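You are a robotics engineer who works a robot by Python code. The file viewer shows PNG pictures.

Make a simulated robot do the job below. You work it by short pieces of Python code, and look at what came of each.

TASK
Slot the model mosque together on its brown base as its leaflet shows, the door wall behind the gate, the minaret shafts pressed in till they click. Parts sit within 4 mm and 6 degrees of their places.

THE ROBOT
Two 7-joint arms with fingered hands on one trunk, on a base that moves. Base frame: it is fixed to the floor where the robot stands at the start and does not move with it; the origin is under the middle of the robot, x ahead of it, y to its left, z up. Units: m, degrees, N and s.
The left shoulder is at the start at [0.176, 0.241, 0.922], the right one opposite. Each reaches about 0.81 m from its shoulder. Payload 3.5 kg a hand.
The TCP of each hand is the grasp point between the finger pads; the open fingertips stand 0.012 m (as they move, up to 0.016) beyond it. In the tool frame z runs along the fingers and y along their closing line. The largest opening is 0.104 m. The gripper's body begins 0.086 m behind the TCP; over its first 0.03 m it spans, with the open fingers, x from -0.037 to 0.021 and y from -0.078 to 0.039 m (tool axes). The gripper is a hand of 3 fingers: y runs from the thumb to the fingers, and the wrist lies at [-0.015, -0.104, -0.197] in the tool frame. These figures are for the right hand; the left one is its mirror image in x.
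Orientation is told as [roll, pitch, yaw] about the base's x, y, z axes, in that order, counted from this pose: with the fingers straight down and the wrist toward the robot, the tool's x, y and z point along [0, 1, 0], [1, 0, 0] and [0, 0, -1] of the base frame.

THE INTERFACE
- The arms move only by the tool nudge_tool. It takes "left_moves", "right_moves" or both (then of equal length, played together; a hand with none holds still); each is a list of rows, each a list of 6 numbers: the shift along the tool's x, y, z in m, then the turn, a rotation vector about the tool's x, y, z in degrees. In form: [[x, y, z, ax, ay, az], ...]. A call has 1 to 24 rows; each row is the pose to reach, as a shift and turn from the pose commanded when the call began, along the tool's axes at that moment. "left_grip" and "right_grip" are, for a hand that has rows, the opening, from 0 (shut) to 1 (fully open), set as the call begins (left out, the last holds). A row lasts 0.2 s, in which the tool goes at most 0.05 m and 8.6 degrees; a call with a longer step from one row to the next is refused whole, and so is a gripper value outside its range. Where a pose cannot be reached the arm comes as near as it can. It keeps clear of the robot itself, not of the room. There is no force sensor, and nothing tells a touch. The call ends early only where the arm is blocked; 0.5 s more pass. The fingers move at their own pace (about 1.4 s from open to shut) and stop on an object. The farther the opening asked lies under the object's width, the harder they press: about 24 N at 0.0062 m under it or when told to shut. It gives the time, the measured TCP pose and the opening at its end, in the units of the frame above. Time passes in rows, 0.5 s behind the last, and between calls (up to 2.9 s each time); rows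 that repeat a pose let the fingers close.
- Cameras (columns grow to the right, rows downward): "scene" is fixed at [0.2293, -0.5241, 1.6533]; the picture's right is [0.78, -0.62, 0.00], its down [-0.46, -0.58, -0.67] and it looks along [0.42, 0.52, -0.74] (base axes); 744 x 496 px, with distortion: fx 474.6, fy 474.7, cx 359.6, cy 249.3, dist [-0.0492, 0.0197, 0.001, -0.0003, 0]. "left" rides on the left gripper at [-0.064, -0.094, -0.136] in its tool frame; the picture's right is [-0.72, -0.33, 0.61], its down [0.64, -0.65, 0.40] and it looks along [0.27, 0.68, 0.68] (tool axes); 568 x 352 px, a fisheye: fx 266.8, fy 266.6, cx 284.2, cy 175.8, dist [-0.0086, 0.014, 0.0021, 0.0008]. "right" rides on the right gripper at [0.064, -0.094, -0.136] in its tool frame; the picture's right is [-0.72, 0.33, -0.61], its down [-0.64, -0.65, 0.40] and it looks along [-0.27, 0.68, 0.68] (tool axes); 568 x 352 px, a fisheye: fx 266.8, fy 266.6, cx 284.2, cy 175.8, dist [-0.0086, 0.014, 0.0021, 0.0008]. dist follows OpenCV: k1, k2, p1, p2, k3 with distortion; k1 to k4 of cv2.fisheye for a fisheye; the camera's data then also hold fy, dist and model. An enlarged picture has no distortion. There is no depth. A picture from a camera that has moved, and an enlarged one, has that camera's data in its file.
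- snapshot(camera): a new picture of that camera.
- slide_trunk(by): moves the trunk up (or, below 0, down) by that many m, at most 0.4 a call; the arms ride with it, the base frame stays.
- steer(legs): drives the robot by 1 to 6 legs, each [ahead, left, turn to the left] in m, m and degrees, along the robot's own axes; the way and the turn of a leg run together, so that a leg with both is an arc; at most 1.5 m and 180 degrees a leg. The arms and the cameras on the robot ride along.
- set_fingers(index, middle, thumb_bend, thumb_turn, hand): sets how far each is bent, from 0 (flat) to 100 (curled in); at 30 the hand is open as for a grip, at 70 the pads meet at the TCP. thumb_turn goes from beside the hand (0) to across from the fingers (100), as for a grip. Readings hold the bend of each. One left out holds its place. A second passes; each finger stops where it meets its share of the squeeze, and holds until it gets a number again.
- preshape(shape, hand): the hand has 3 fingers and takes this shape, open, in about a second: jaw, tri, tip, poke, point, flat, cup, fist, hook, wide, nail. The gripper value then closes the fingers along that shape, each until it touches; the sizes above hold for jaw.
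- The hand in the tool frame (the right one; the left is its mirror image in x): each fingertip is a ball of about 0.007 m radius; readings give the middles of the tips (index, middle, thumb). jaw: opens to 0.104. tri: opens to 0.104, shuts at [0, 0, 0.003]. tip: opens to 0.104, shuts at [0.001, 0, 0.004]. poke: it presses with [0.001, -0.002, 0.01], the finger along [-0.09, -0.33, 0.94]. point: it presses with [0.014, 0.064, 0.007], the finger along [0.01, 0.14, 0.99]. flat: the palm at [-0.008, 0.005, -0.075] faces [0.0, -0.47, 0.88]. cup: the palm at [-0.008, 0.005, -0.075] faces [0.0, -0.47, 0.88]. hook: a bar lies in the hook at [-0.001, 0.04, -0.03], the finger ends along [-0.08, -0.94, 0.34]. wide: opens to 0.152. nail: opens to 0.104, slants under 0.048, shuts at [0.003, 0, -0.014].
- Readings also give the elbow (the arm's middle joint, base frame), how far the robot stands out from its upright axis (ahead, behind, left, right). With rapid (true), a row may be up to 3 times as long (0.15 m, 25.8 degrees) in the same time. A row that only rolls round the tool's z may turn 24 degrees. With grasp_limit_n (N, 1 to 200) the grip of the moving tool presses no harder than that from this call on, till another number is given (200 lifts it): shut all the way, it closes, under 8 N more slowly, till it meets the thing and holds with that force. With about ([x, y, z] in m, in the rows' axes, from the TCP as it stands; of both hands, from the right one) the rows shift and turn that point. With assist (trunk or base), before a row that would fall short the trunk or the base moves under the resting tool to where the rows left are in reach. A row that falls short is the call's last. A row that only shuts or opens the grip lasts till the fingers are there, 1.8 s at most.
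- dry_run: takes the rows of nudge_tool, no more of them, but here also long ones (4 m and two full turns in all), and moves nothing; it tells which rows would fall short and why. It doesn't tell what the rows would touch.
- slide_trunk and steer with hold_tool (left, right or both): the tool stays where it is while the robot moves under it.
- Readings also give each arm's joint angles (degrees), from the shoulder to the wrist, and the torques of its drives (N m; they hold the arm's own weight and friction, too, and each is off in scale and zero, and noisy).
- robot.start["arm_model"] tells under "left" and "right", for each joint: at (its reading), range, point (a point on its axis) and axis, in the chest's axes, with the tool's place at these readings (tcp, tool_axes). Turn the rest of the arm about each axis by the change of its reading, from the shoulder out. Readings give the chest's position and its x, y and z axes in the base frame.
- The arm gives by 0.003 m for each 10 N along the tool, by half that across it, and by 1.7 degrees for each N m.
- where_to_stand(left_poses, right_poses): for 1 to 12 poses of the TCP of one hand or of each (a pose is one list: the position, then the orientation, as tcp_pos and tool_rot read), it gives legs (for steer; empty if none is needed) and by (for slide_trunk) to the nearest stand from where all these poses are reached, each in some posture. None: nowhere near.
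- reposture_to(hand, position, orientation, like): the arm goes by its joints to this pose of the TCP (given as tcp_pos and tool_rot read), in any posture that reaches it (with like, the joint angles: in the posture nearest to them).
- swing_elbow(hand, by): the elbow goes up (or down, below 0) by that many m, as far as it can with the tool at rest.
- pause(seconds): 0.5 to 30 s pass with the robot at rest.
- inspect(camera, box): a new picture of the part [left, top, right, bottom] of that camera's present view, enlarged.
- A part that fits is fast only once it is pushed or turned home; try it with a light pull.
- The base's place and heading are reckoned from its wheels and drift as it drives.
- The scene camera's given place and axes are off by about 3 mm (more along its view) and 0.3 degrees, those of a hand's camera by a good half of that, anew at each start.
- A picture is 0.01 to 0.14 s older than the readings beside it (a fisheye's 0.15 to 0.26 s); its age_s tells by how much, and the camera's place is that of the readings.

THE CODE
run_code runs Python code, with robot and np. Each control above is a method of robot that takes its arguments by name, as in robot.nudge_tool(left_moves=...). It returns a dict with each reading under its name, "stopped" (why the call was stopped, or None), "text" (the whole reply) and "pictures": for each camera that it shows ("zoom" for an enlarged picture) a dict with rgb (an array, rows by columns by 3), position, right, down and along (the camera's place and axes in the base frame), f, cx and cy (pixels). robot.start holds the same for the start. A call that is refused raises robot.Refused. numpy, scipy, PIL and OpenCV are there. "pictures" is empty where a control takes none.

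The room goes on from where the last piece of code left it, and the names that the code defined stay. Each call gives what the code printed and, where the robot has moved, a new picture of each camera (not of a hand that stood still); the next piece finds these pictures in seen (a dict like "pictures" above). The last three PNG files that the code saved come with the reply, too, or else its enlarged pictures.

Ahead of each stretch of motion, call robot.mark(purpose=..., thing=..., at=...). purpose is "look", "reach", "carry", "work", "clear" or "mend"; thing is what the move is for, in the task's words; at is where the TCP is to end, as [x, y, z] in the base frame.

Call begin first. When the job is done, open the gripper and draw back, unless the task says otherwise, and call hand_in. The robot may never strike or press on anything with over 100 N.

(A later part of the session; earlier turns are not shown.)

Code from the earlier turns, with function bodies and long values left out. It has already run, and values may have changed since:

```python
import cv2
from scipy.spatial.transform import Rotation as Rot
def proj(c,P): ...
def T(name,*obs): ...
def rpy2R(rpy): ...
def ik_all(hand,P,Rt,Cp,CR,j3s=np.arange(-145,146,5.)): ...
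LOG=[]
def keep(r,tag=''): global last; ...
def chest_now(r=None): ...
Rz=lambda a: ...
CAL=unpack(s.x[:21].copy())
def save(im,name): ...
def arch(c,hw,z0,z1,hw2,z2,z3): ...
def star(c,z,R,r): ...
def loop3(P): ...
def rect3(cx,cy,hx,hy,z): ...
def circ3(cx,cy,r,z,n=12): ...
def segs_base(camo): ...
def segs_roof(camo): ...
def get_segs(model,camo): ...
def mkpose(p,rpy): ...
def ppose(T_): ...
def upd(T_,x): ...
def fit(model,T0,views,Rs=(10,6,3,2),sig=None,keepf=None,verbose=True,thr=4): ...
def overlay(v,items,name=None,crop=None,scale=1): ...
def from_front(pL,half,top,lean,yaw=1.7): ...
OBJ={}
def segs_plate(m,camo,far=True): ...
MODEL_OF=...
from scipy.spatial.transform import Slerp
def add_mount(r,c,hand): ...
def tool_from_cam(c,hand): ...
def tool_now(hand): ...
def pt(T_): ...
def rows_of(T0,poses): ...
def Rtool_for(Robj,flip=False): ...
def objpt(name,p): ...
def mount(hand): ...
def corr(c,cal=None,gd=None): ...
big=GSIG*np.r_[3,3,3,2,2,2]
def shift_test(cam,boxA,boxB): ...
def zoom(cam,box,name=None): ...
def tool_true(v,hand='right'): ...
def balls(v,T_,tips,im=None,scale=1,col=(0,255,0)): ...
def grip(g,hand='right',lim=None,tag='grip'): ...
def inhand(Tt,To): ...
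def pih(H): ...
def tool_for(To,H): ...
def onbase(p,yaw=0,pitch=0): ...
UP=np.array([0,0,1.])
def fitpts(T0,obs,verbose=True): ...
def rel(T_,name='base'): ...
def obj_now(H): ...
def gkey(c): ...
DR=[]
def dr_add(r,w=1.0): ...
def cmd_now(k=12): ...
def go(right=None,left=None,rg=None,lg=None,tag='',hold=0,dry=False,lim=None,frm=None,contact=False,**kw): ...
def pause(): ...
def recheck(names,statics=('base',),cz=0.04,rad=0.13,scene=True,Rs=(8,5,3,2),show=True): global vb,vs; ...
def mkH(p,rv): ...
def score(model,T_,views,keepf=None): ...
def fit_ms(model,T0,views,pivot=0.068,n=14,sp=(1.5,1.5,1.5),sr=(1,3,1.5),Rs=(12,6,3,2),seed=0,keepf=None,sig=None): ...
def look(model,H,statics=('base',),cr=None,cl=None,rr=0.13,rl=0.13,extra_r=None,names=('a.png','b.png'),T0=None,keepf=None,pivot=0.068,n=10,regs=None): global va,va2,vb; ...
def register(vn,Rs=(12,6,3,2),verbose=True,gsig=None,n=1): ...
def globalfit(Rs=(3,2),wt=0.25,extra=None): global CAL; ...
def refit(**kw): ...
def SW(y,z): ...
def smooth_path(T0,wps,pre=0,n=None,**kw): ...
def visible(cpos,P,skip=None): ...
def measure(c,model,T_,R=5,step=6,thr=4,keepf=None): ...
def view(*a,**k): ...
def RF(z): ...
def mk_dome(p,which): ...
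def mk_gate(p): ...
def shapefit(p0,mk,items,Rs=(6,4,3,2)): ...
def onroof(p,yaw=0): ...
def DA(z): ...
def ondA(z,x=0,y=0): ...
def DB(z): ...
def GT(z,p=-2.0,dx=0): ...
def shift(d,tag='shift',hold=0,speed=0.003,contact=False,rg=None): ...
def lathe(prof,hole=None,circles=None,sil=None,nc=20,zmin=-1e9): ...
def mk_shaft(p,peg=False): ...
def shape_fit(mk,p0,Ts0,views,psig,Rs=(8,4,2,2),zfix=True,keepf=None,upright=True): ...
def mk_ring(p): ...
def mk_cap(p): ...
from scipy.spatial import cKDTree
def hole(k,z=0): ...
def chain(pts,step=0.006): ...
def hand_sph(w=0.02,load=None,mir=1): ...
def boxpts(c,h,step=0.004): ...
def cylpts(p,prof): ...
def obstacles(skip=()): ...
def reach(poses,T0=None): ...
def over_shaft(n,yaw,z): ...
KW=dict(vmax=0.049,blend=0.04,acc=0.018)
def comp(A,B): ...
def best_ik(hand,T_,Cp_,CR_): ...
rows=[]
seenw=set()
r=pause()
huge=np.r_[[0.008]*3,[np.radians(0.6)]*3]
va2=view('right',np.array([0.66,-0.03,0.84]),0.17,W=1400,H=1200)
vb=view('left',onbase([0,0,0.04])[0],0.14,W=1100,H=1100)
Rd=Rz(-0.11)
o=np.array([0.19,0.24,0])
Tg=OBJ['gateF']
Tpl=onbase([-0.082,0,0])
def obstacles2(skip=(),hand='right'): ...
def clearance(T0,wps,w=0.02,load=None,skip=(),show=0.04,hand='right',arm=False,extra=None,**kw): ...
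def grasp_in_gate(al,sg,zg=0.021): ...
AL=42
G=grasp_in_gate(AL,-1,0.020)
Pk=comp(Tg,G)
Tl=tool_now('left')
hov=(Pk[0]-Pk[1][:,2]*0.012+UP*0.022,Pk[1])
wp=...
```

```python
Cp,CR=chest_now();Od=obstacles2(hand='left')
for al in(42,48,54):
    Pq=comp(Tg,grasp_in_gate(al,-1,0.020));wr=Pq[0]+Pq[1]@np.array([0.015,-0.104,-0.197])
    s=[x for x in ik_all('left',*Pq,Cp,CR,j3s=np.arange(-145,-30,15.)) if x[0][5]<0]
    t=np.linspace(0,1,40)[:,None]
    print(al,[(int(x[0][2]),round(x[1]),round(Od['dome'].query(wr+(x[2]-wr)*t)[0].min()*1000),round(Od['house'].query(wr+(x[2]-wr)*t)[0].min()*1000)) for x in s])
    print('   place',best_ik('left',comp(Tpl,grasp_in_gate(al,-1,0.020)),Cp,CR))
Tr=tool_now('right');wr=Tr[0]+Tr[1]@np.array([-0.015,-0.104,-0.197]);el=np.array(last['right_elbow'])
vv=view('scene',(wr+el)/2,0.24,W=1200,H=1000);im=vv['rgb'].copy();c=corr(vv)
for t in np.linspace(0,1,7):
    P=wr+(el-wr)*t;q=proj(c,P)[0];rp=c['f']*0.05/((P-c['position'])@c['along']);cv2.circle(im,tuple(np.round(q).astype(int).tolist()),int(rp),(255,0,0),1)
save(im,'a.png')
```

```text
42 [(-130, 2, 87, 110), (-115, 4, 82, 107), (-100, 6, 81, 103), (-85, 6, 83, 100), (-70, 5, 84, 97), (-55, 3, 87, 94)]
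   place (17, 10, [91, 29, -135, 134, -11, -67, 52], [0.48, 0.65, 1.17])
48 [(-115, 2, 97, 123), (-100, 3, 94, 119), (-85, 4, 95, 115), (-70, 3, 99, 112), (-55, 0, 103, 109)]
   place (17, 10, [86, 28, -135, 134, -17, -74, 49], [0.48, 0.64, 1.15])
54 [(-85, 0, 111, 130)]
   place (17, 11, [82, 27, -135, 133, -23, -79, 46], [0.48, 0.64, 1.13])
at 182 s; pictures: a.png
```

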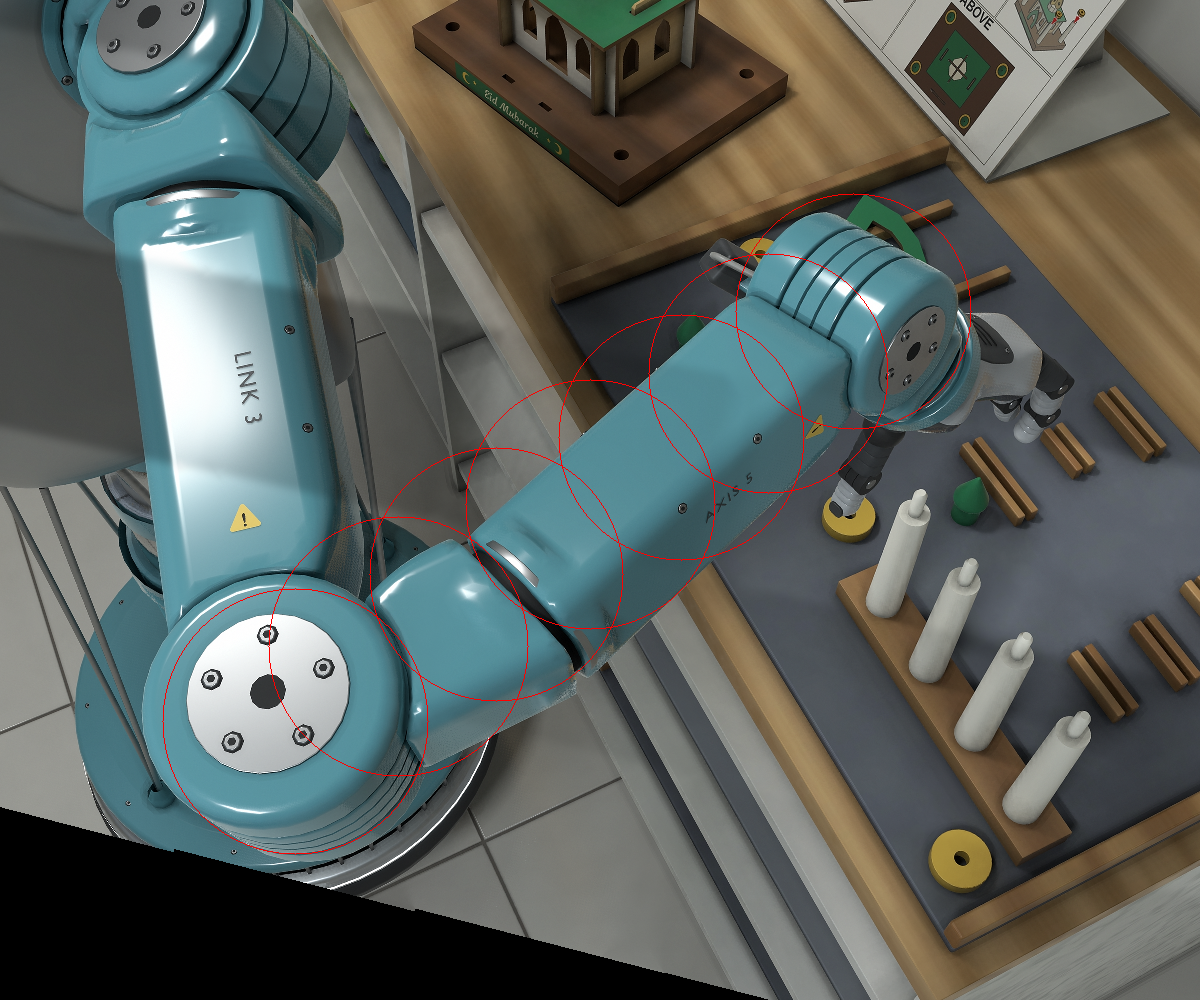

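```python
AL=45;G=grasp_in_gate(AL,-1,0.020);Pk=comp(Tg,G);Tl=tool_now('left')
hov=(Pk[0]+UP*0.028,Pk[1])
wp=[(np.array([0.66,0.50,1.08]),rpy2R([-5,-18,-50])),(np.array([0.70,0.28,1.10]),rpy2R([-18,-5,-28])),(Pk[0]+UP*0.17+[-0.005,0.015,0],Pk[1]),hov]
clearance(Tl,wp,w=0.09,hand='left',arm=True,show=0.06,**KW)
def goL(wps,frm=None,lg=None,lim=None,tag='',dry=False,hold=0,**kw):
    Tm=tool_now('left');T0=frm or Tm;p=smooth_path(T0,wps,**kw);p=p+[p[-1]]*hold
    if len(p)>24: print('too many rows',len(p));return None
    args={'left_moves':rows_of(T0,p)};d=robot.dry_run(**args)
    if dry or not d['text'].startswith('every row is in reach'): print('rows',len(p),d['text']);return None
    if lg is not None: args['left_grip']=float(lg)
    if lim is not None: args['grasp_limit_n']=lim
    r=keep(robot.nudge_tool(**args),tag);Tn=tool_now('left');e=(Tn[0]+T0[0]-Tm[0],Tn[1]@Tm[1].T@T0[1])
    print('left t',r['clock'],'rows',len(p),'stopped',r['stopped'],'at',*pt(Tn),'err',np.round((e[0]-wps[-1][0])*1000,1),np.round(np.degrees(Rot.from_matrix(e[1]@wps[-1][1].T).as_rotvec()),2),'w',r['left_width'],'q',r['left_joint angles'],'tq',r['left_joint torques'],'elbow',r['left_elbow'])
    return r
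d=robot.dry_run(left_moves=rows_of(Tl,smooth_path(Tl,wp,**KW)+[Pk]))['text'];print(d)
if d.startswith('every'):
    robot.mark(purpose='mend',thing='gate',at=[float(x) for x in Pk[0]])
    r=keep(robot.preshape(shape='tip',hand='left'),'preshape L')
    r=goL(wp,lg=0.76,tag='L to gate',**KW);r=pause();print(r['left_fingertips'],r['left_width'])
    vb=view('left',Tg[0]+Tg[1][:,2]*0.03+UP*0.01,0.085,W=1200,H=1000,name='a.png')
    va=view('right',Tg[0]+Tg[1][:,2]*0.03+UP*0.01,0.085,W=1100,H=1000,name='b.png')
```

```text
clear: {'dome': (24, 64, 'arm j3=-80'), 'rg0': (35, 69, [0, -52, 2]), 'rim': (44, 69, [0, -65, -18])} rows 18
every row is in reach
left fingertips at the last pose, as now bent (base frame): [[0.754, 0.073, 0.842], [0.754, 0.089, 0.835], [0.75, 0.082, 0.841]]
left t 188.7 rows 18 stopped None at [751.   78.1 869.2] [-32.15   2.86 -12.2 ] err [-1.6 -1.9  0.4] [ 0.2   0.07 -0.38] w 0.0794 q [74.6, -14.8, -94.4, 42.8, 67.3, -30.6, 58.1] tq [13.71, -3.59, 3.52, 1.35, -0.14, 0.69, 0.03] elbow [0.5033, 0.4146, 1.1124]
[[-0.0003, 0.0467, 0.0034], [0.0091, -0.004, -0.0469], [-0.0006, -0.0471, 0.0034]] 0.0794
at 189 s; pictures: scene, left, a.png, b.png
```

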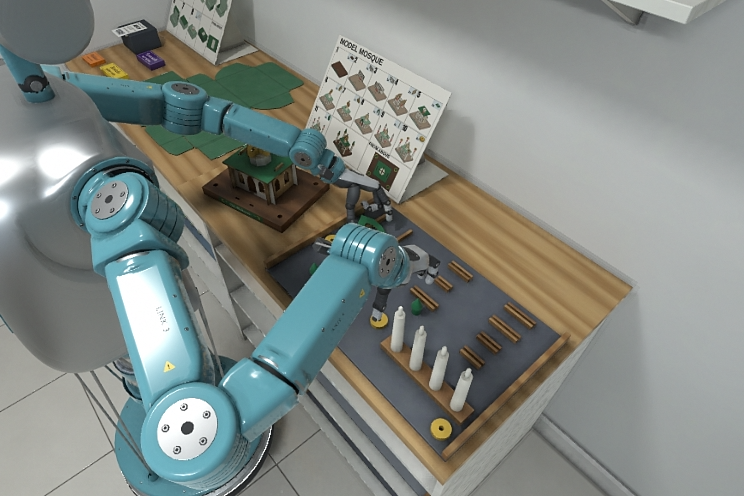

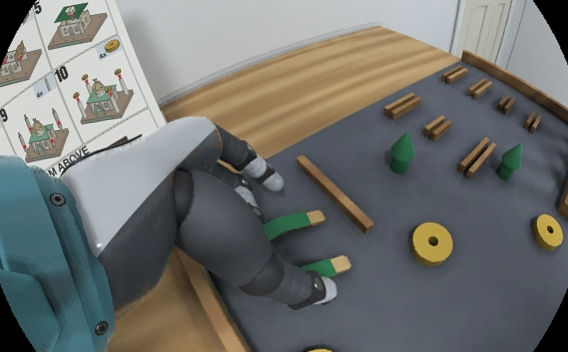

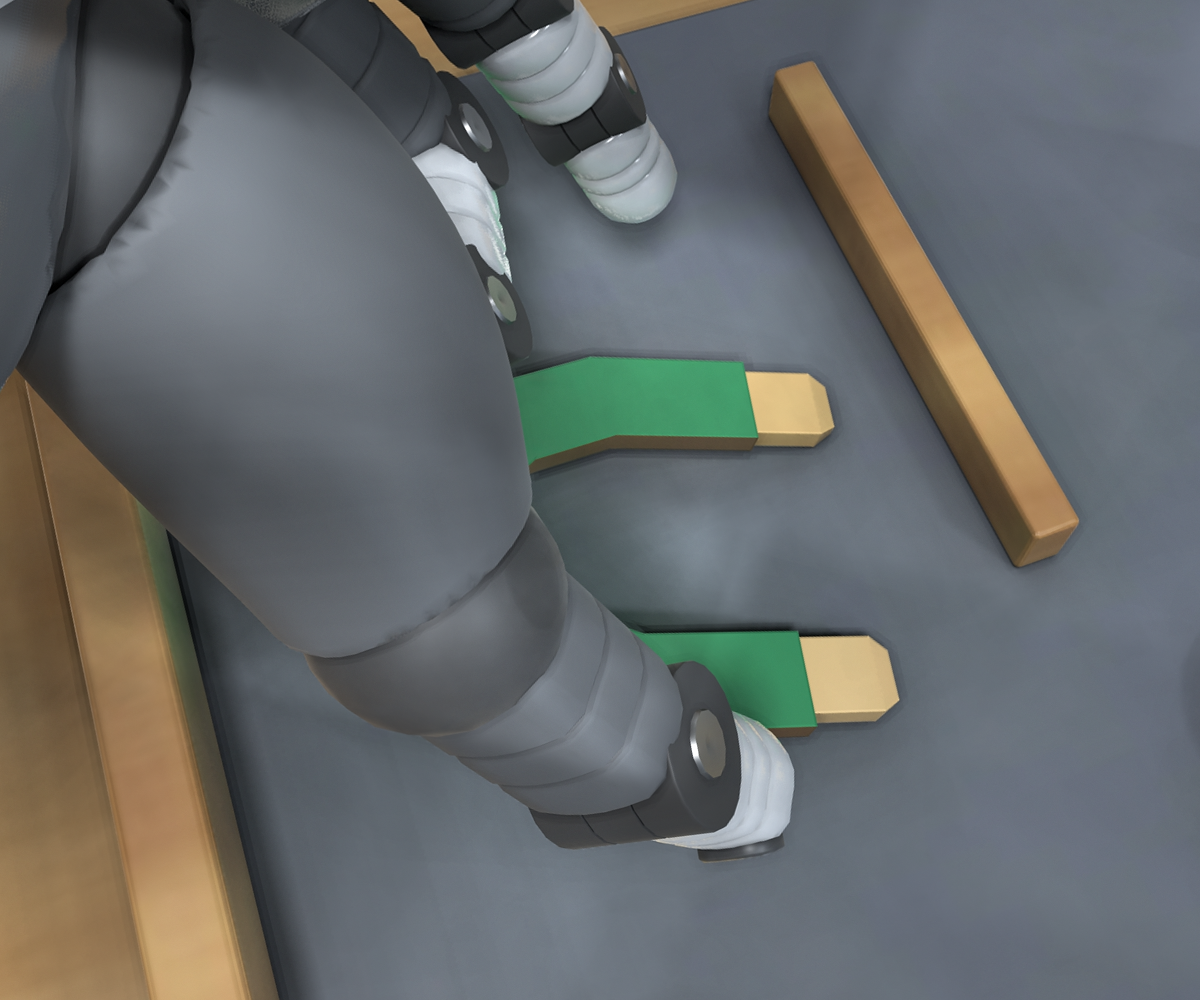

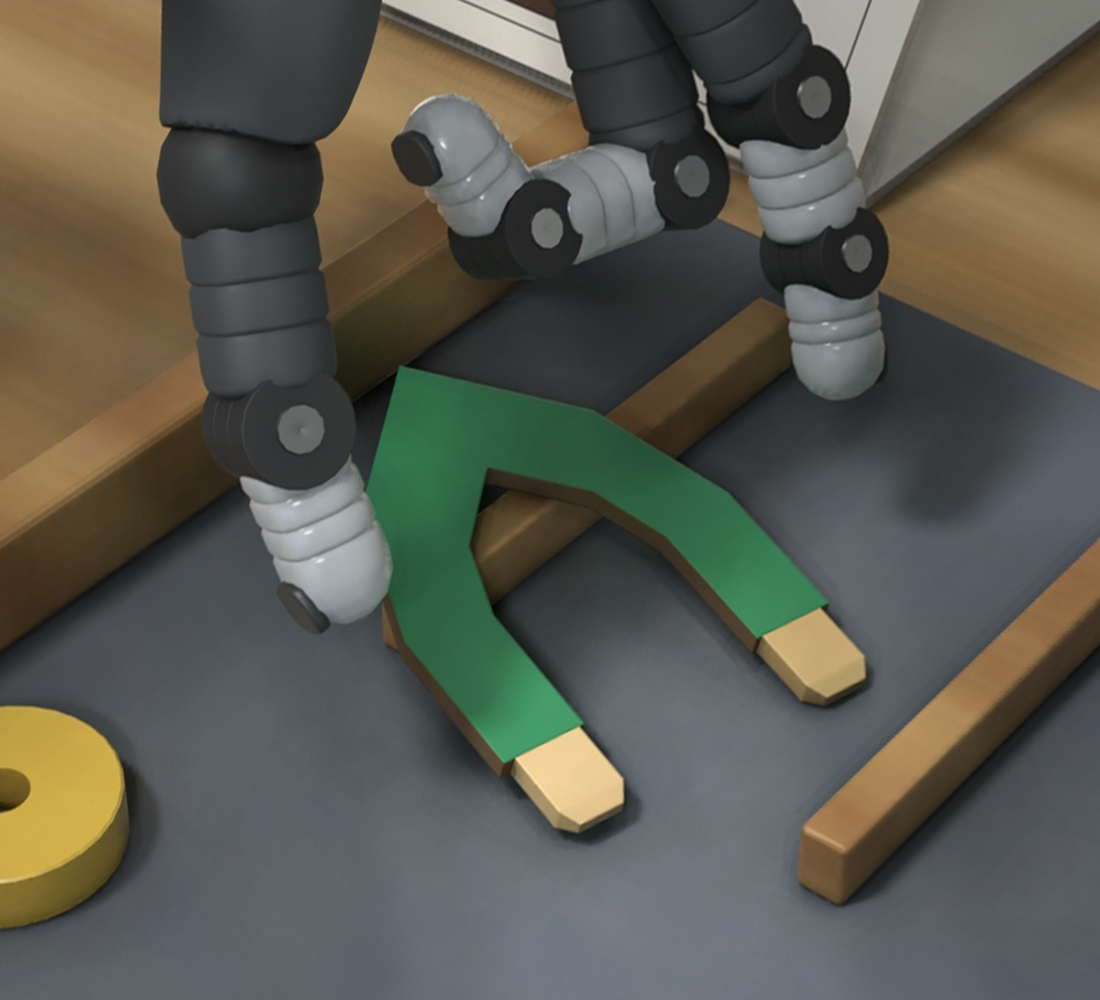

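```python
va2=view('right',np.array([0.66,-0.03,0.84]),0.17,W=1400,H=1200)
register([(va,['gateF']),(va2,['rg0','rg1','rg2','cp0','cp1','cp2','cp3'])],gsig=big,Rs=(8,4,2))
vb2=view('left',np.array([0.70,-0.06,0.84]),0.14,W=1300,H=1000)
register([(vb,['gateF']),(vb2,['rg1','rg2','cp0','cp1'])],gsig=big,Rs=(16,8,4,2),n=4)
TL_=tool_true(vb,'left');print(pt(TL_))
tips=np.array([[-0.0005,0.0467,0.0034],[-0.0005,-0.0471,0.0030]])
save(balls(vb,TL_,tips,overlay(vb,[('gate',Tg)])),'a.png');save(balls(va,TL_,tips,overlay(va,[('gate',Tg)])),'b.png')
for t in tips: print(np.round(Tg[1].T@(TL_[0]+TL_[1]@t-UP*0.028-Tg[0])*1000,1))
for nm,pa,pb in[('index',(837,355),(634,178)),('thumb',(336,569),(733,775))]:
    P=T(nm,(corr(va),*pa),(corr(vb),*pb));print(np.round(TL_[1].T@(P-TL_[0])*1000,1))
```

```text
reg ('right', 189.2) [-0.15  0.35 -0.74] [-0.038 -0.081  0.046] 622
reg ('left', 189.2) [-0.02  0.09  1.62] [-0.189 -0.163  0.141] 405
(array([751.7,  77.9, 871.2]), array([-32.26,   2.63, -12.03]))
[ -2.8 -47.1  18.1]
[-2.9 46.7 18.7]
index [0.7954 0.0659 0.8659] [0.25, 0.25]
[-0.6 45.5  4.1]
thumb [0.7045 0.0857 0.8712] [0.48, 0.48]
[ -0.8 -47.7   3.1]
at 189 s; pictures: a.png, b.png
```

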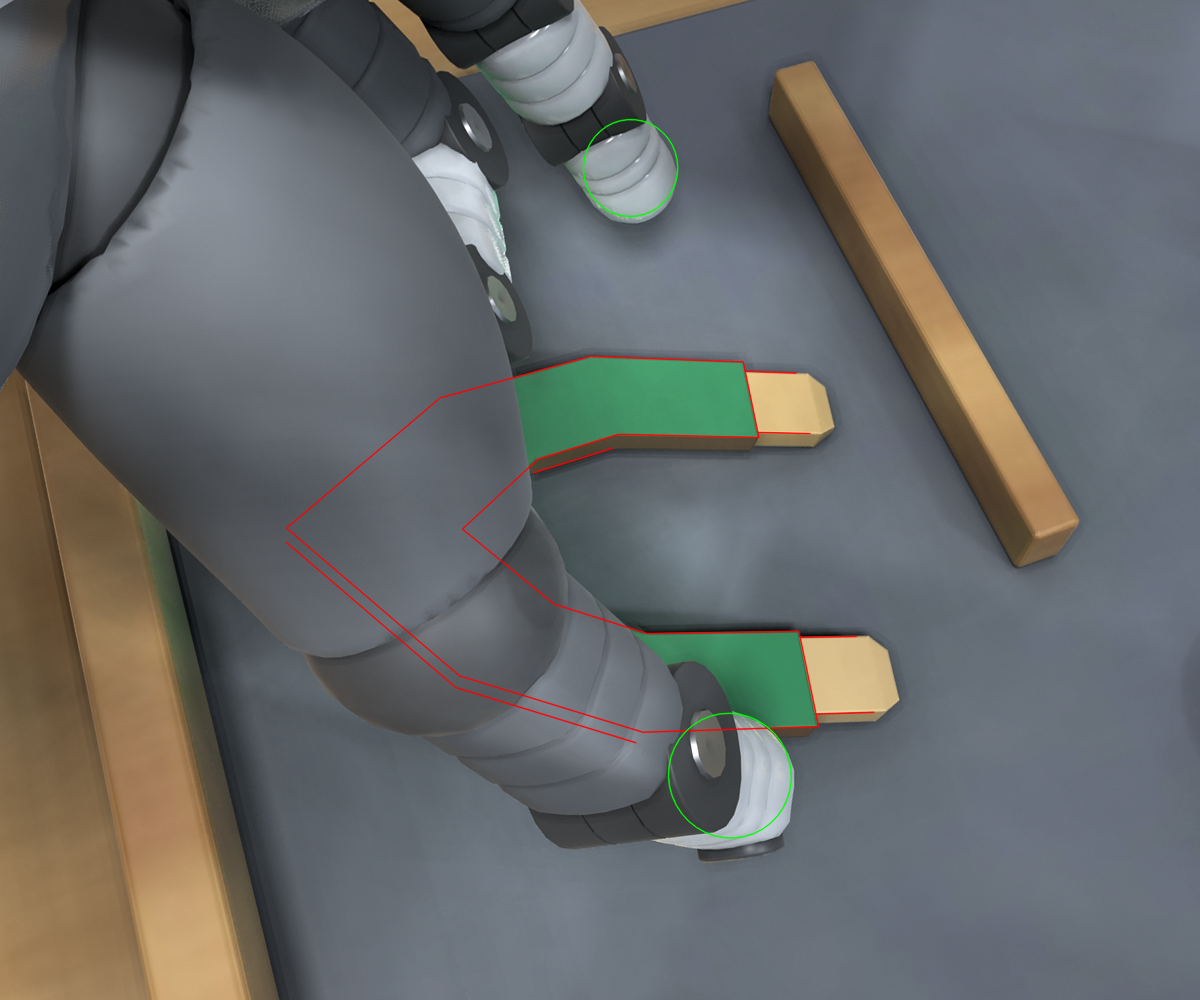

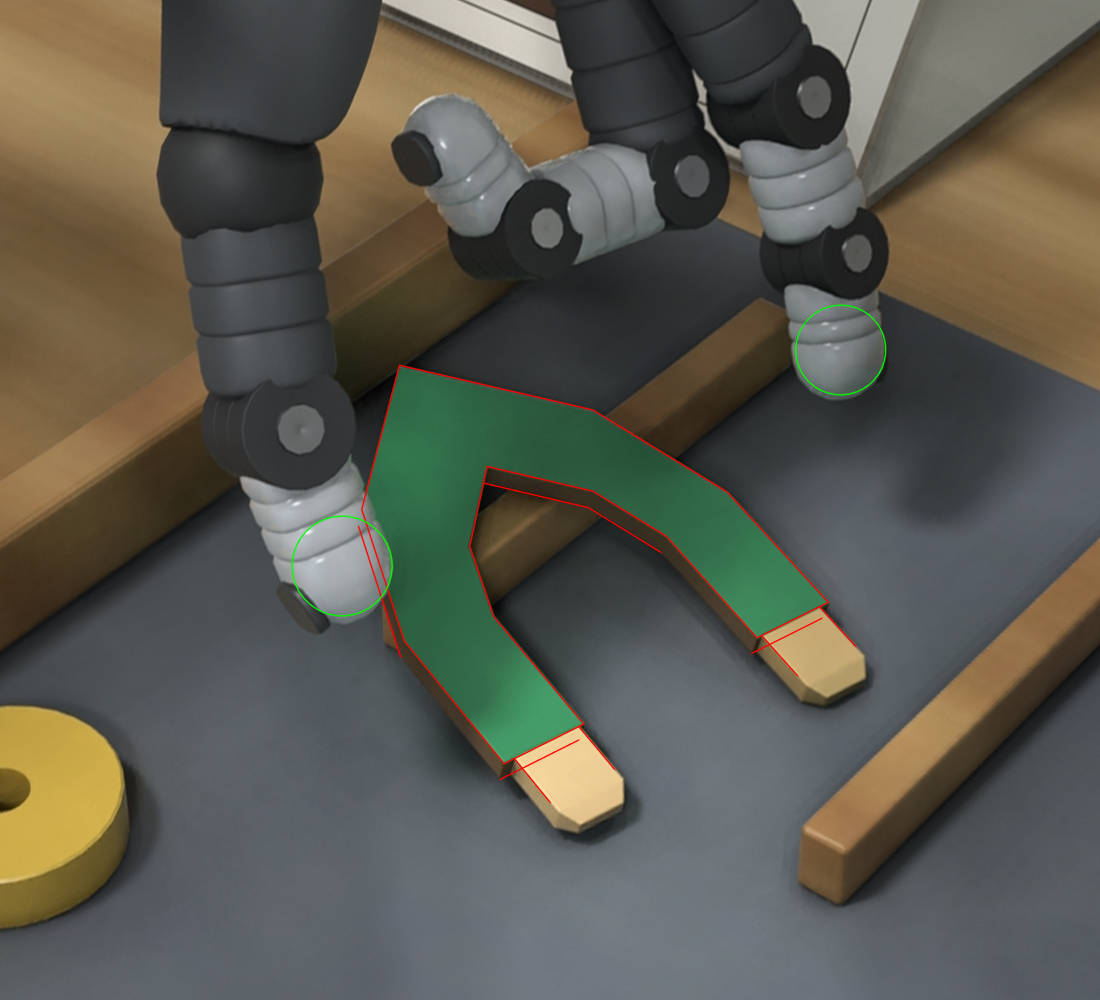

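```python
Rt=G[1];G=(np.array([-0.0002,0,0.020])-Rt@np.array([-0.0007,-0.0005,0.0036]),Rt);Pk=comp(Tg,G)
r=goL([Pk],frm=TL_,lg=0.70,tag='L down',vmax=0.009,acc=0.004);r=pause();print(r['left_fingertips'],r['left_width'])
def lookL():
    global va,vb,vb2,va2,TL_
    vb=view('left',Tg[0]+Tg[1][:,2]*0.02+UP*0.005,0.07,W=1200,H=1000);va=view('right',Tg[0]+Tg[1][:,2]*0.03+UP*0.005,0.07,W=1100,H=1000)
    va2=view('right',np.array([0.66,-0.03,0.84]),0.17,W=1400,H=1200);register([(va,['gateF']),(va2,['rg0','rg1','rg2','cp0','cp1','cp2','cp3'])],gsig=big,Rs=(8,4,2))
    vb2=view('left',np.array([0.70,-0.06,0.84]),0.14,W=1300,H=1000);register([(vb,['gateF']),(vb2,['rg1','rg2','cp0','cp1'])],gsig=big,Rs=(16,8,4,2),n=4)
    TL_=tool_true(vb,'left');print(pt(TL_))
    tips=np.array([[-0.0006,last['left_fingertips'][0][1],0.004],[-0.0008,last['left_fingertips'][2][1],0.0032]])
    save(balls(vb,TL_,tips,overlay(vb,[('gate',Tg)])),'a.png');save(balls(va,TL_,tips,overlay(va,[('gate',Tg)])),'b.png')
    for t in tips: print(np.round(Tg[1].T@(TL_[0]+TL_[1]@t-Tg[0])*1000,1))
lookL()
vs=view('scene',onbase([0,0,0.1])[0],0.2,W=900,H=700,name='c.png')
```

```text
left t 190.6 rows 5 stopped None at [752.3  81.3 840.2] [-32.29   2.67 -11.68] err [0.6 0.7 1. ] [-0.17 -0.25  0.28] w 0.0728 q [70.6, -17.1, -93.6, 35.7, 69.3, -27.3, 51.7] tq [11.89, -3.86, 2.92, 0.99, -0.02, 0.37, -0.04] elbow [0.4943, 0.4043, 1.0964]
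[[-0.0002, 0.0429, 0.0046], [0.0091, -0.004, -0.0469], [-0.0006, -0.0452, 0.0025]] 0.0773
reg ('right', 191.1) [ 0.22 -0.06 -0.84] [ 0.026 -0.054  0.073] 658
reg ('left', 191.1) [ 0.04 -0.44 -0.13] [-0.172 -0.103  0.021] 470
(array([752.6,  81.8, 841.4]), array([-32.43,   2.44, -11.55]))
[  0.1 -43.6  21.5]
[-0.3 44.5 21.4]
at 191 s; pictures: scene, left, a.png, b.png, c.png
```

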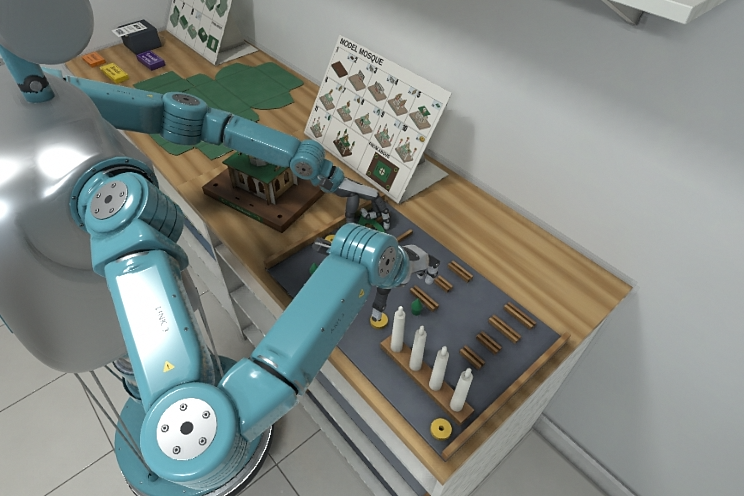

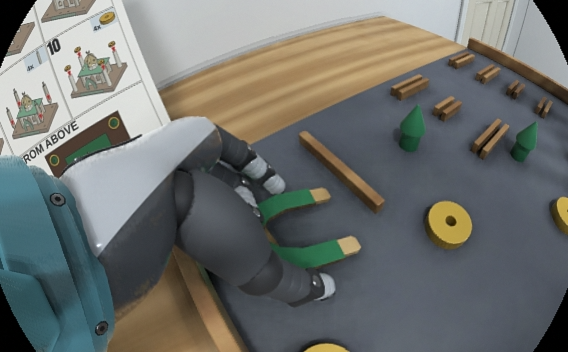

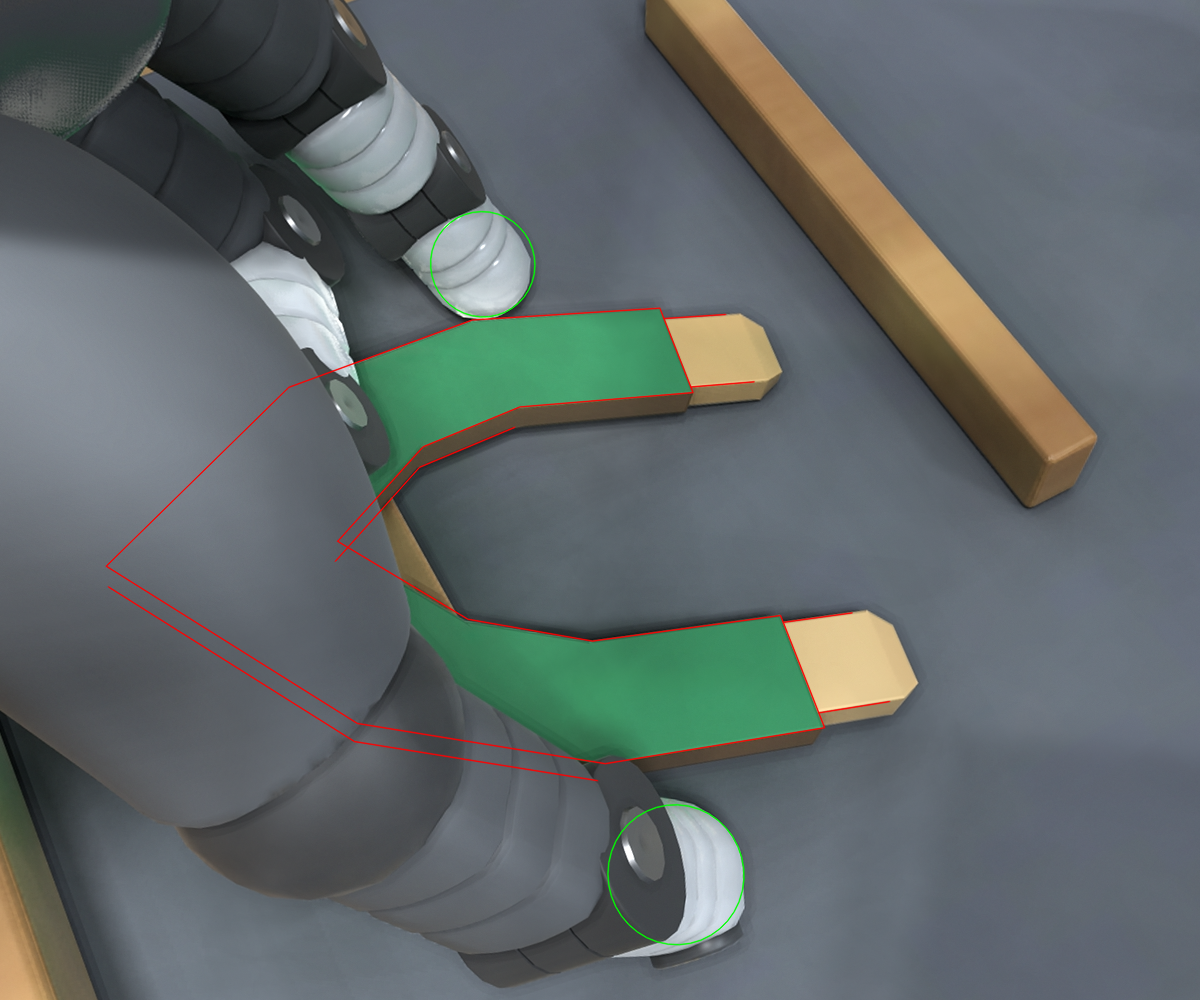

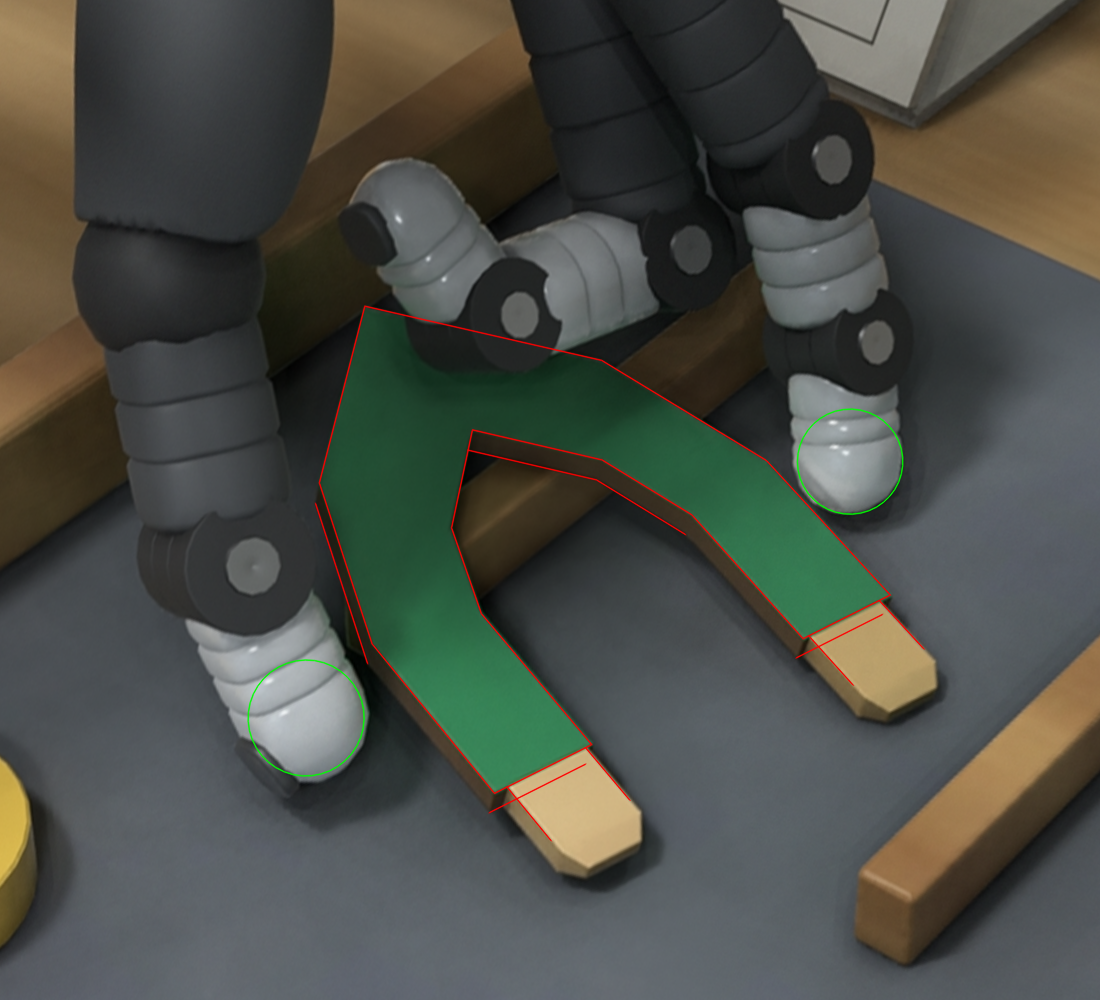

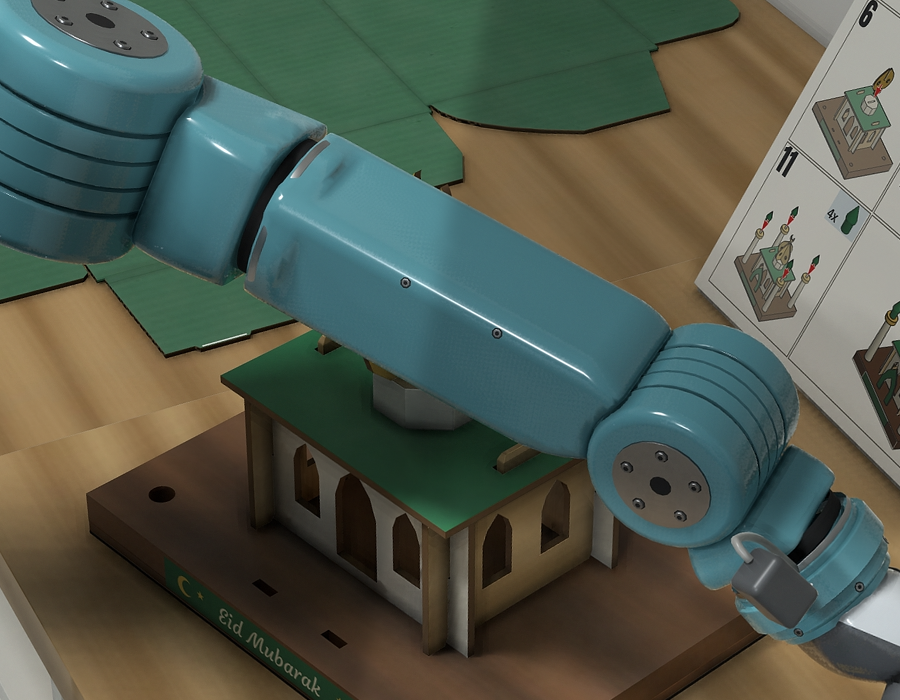

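```python
r=grip(0.0,hand='left',lim=8,tag='L grip gate');r=pause();print(r['left_fingertips'],r['left_width'],r['left_bend'])
vb=view('left',Tg[0]+Tg[1][:,2]*0.02+UP*0.005,0.07,W=1200,H=1000);va=view('right',Tg[0]+Tg[1][:,2]*0.03+UP*0.005,0.07,W=1100,H=1000)
va2=view('right',np.array([0.66,-0.03,0.84]),0.17,W=1400,H=1200);register([(va2,['rg0','rg1','rg2','cp0','cp1','cp2','cp3'])],gsig=big,Rs=(8,4,2))
vb2=view('left',np.array([0.70,-0.06,0.84]),0.14,W=1300,H=1000);register([(vb2,['rg1','rg2','cp0','cp1'])],gsig=big,Rs=(16,8,4,2),n=4)
TL_=tool_true(vb,'left');To=fit_ms('gate',Tg,[va,vb],pivot=0.02,n=8,sp=(1,1,1),sr=(1,2,1));HL=inhand(TL_,To);print('in hand',*pih(HL),'moved',*ppose(rel(To,'gateF')))
tips=np.array([[-0.0006,last['left_fingertips'][0][1],0.004],[-0.0008,last['left_fingertips'][2][1],0.0032]])
for t in tips: print(np.round(To[1].T@(TL_[0]+TL_[1]@t-To[0])*1000,1))
save(balls(vb,TL_,tips,overlay(vb,[('gate',To)])),'a.png');save(balls(va,TL_,tips,overlay(va,[('gate',To)])),'b.png')
```

```text
t 192.8 w 0.0601 [47.0, 96.0, 45.0, 100.0] [[0.0001, 0.0362, 0.0041], [0.0089, -0.0039, -0.0513], [0.001, -0.0379, 0.003]] [0.7531, 0.0827, 0.8411] [-32.4, 2.6, -11.7]
[[0.0001, 0.0362, 0.0041], [0.0088, -0.0035, -0.0566], [0.001, -0.0379, 0.003]] 0.0584 [48.0, 99.0, 47.0, 100.0]
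reg ('right', 193.3) [ 0.15  0.04 -0.62] [-0.007 -0.032  0.071] 325
reg ('left', 193.3) [ 0.19 -0.27  0.49] [-0.142 -0.129  0.041] 235
scores [517, 517, 517, 517, 517, 517] [746.73  59.52 834.11] [13.59 77.51 91.3 ]
in hand [-15.52  -1.3   18.82] [ 35.98 -35.08 -84.89] moved [-0.07  0.23  0.44] [0.19 0.52 0.12]
[ -0.3 -37.3  21.4]
[-0.6 36.8 21.1]
at 193 s; pictures: scene, left, a.png, b.png
```

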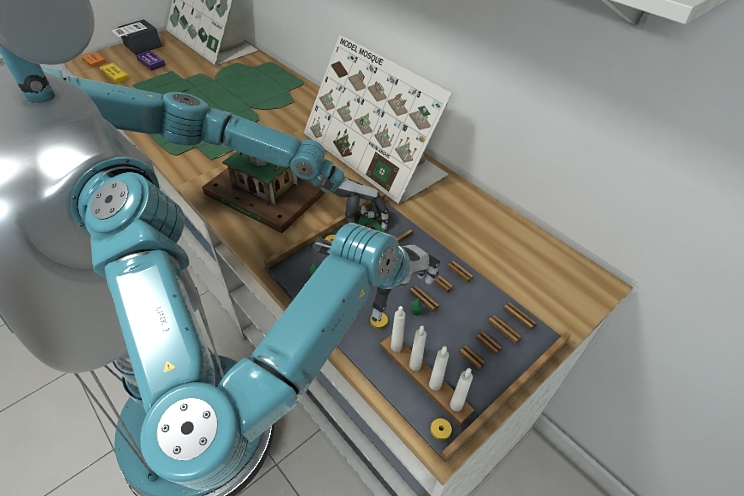

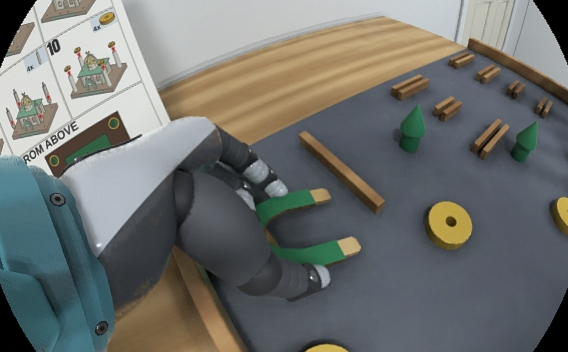

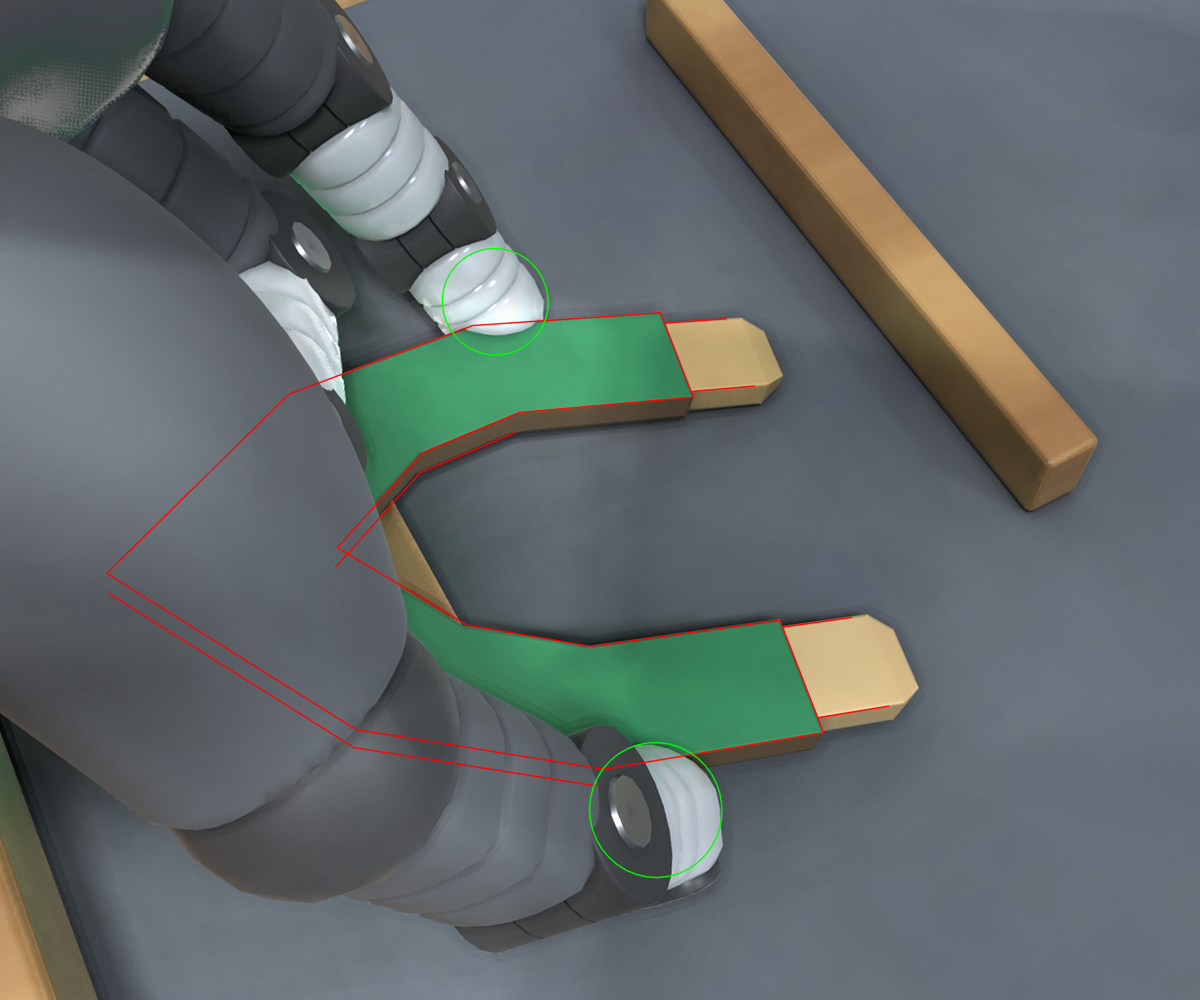

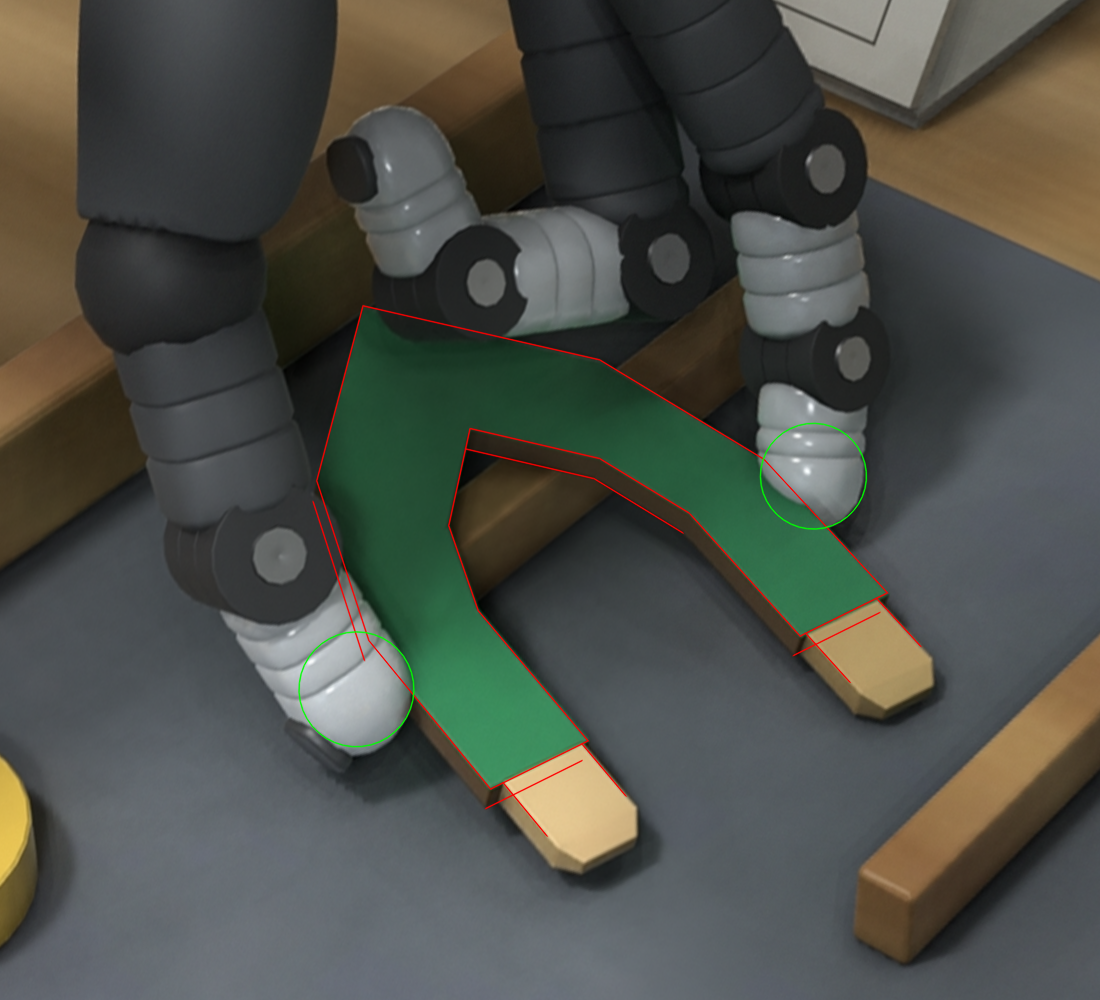

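```python
robot.mark(purpose='mend',thing='gate',at=[float(x) for x in tool_for(Tpl,HL)[0]])
r=goL([(TL_[0]+UP*0.045,TL_[1])],frm=TL_,tag='L lift',vmax=0.015,acc=0.005);r=pause();print(r['left_fingertips'],r['left_width'])
Tn=tool_now('left');Te=comp(Tn,HL)
vb=view('left',Te[0]+Te[1][:,2]*0.02,0.07,W=1200,H=1000);va=view('right',Te[0]+Te[1][:,2]*0.03,0.07,W=1100,H=1000)
va2=view('right',np.array([0.66,-0.03,0.84]),0.17,W=1400,H=1200);register([(va2,['rg0','rg1','rg2','cp0','cp1','cp2','cp3'])],gsig=big,Rs=(8,4,2))
vb2=view('left',np.array([0.70,-0.06,0.84]),0.14,W=1300,H=1000);register([(vb2,['rg1','rg2','cp0','cp1'])],gsig=big,Rs=(16,8,4,2),n=4)
TL_=tool_true(vb,'left');To=fit_ms('gate',comp(TL_,HL),[va,vb],pivot=0.02,n=10,sp=(1,1,1),sr=(1,4,1));H2=inhand(TL_,To);print('change',np.round((H2[0]-HL[0])*1000,1),np.round(np.degrees(Rot.from_matrix(HL[1].T@H2[1]).as_rotvec()),2));HL=H2
for t in tips: print(np.round(To[1].T@(TL_[0]+TL_[1]@t-To[0])*1000,1))
save(balls(vb,TL_,tips,overlay(vb,[('gate',To)])),'a.png');save(balls(va,TL_,tips,overlay(va,[('gate',To)])),'b.png')
gl_=np.array([[0,y,z,0.004] for y in np.linspace(-.03,.03,7) for z in np.linspace(-.012,.07,9) if abs(y)<0.08-z]);gsph=np.c_[HL[0]+gl_[:,:3]@HL[1].T,gl_[:,3]]
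def GL(z,dx=0,dy=0,p=0): return tool_for(onbase([-0.082+dx,dy,z],pitch=p),HL)
hv=GL(0.024);sl=Slerp([0,1],Rot.from_matrix([TL_[1],hv[1]]))
wp=[(np.array([0.725,0.09,0.955]),sl(0.06).as_matrix()),(np.array([0.60,0.20,0.965]),sl(0.5).as_matrix()),(GL(0.075,dx=-0.02)[0],hv[1]),hv]
clearance(TL_,wp,w=0.064,hand='left',arm=True,show=0.06,extra=gsph,**KW);goL(wp,frm=TL_,dry=True,**KW)
```

```text
left t 194.7 rows 5 stopped None at [751.1  81.5 884.1] [-32.21   2.92 -11.66] err [-1.3 -1.  -1.8] [ 0.1   0.21 -0.07] w 0.0581 q [75.6, -12.8, -92.7, 46.9, 64.2, -33.0, 61.6] tq [14.16, -2.69, 4.32, 1.58, -0.03, 0.55, -0.06] elbow [0.5072, 0.4257, 1.1162]
[[0.0001, 0.0362, 0.0041], [0.0087, -0.0024, -0.0581], [0.001, -0.0379, 0.003]] 0.0581
reg ('right', 195.2) [ 0.12  0.12 -0.74] [-0.    -0.042  0.075] 327
reg ('left', 195.2) [1.42 0.19 1.09] [-0.096 -0.114  0.147] 230
scores [508, 508, 508, 508, 508, 508] [746.47  59.67 877.79] [14.98 77.52 92.9 ]
change [ 0.3 -0.2 -0.1] [-0.21  0.18  0.09]
[ -0.5 -37.6  21. ]
[-0.8 36.5 21. ]
clear: {'house': (6, 69, [11, 39, 4]), 'dome': (25, 4, 'arm j3=-80'), 'rg0': (56, 0, [0, -39, 2]), 'base': (8, 69, [-24, 8, 27]), 'rim': (41, 0, [35, -1, -30])} rows 18
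rows 18 left hand would fall short: row 15, 16 (row 15: joint 4 at its end (1 is at the shoulder); short by 0.016 m and 4.0 degrees; another posture of the arm reaches the last pose; with assist the robot looks for a place from which the rows are in reach)
left fingertips at the last pose, as now bent (base frame): [[0.579, 0.326, 0.89], [0.531, 0.353, 0.939], [0.556, 0.397, 0.89]]
at 195 s; pictures: scene, left, a.png, b.png
```

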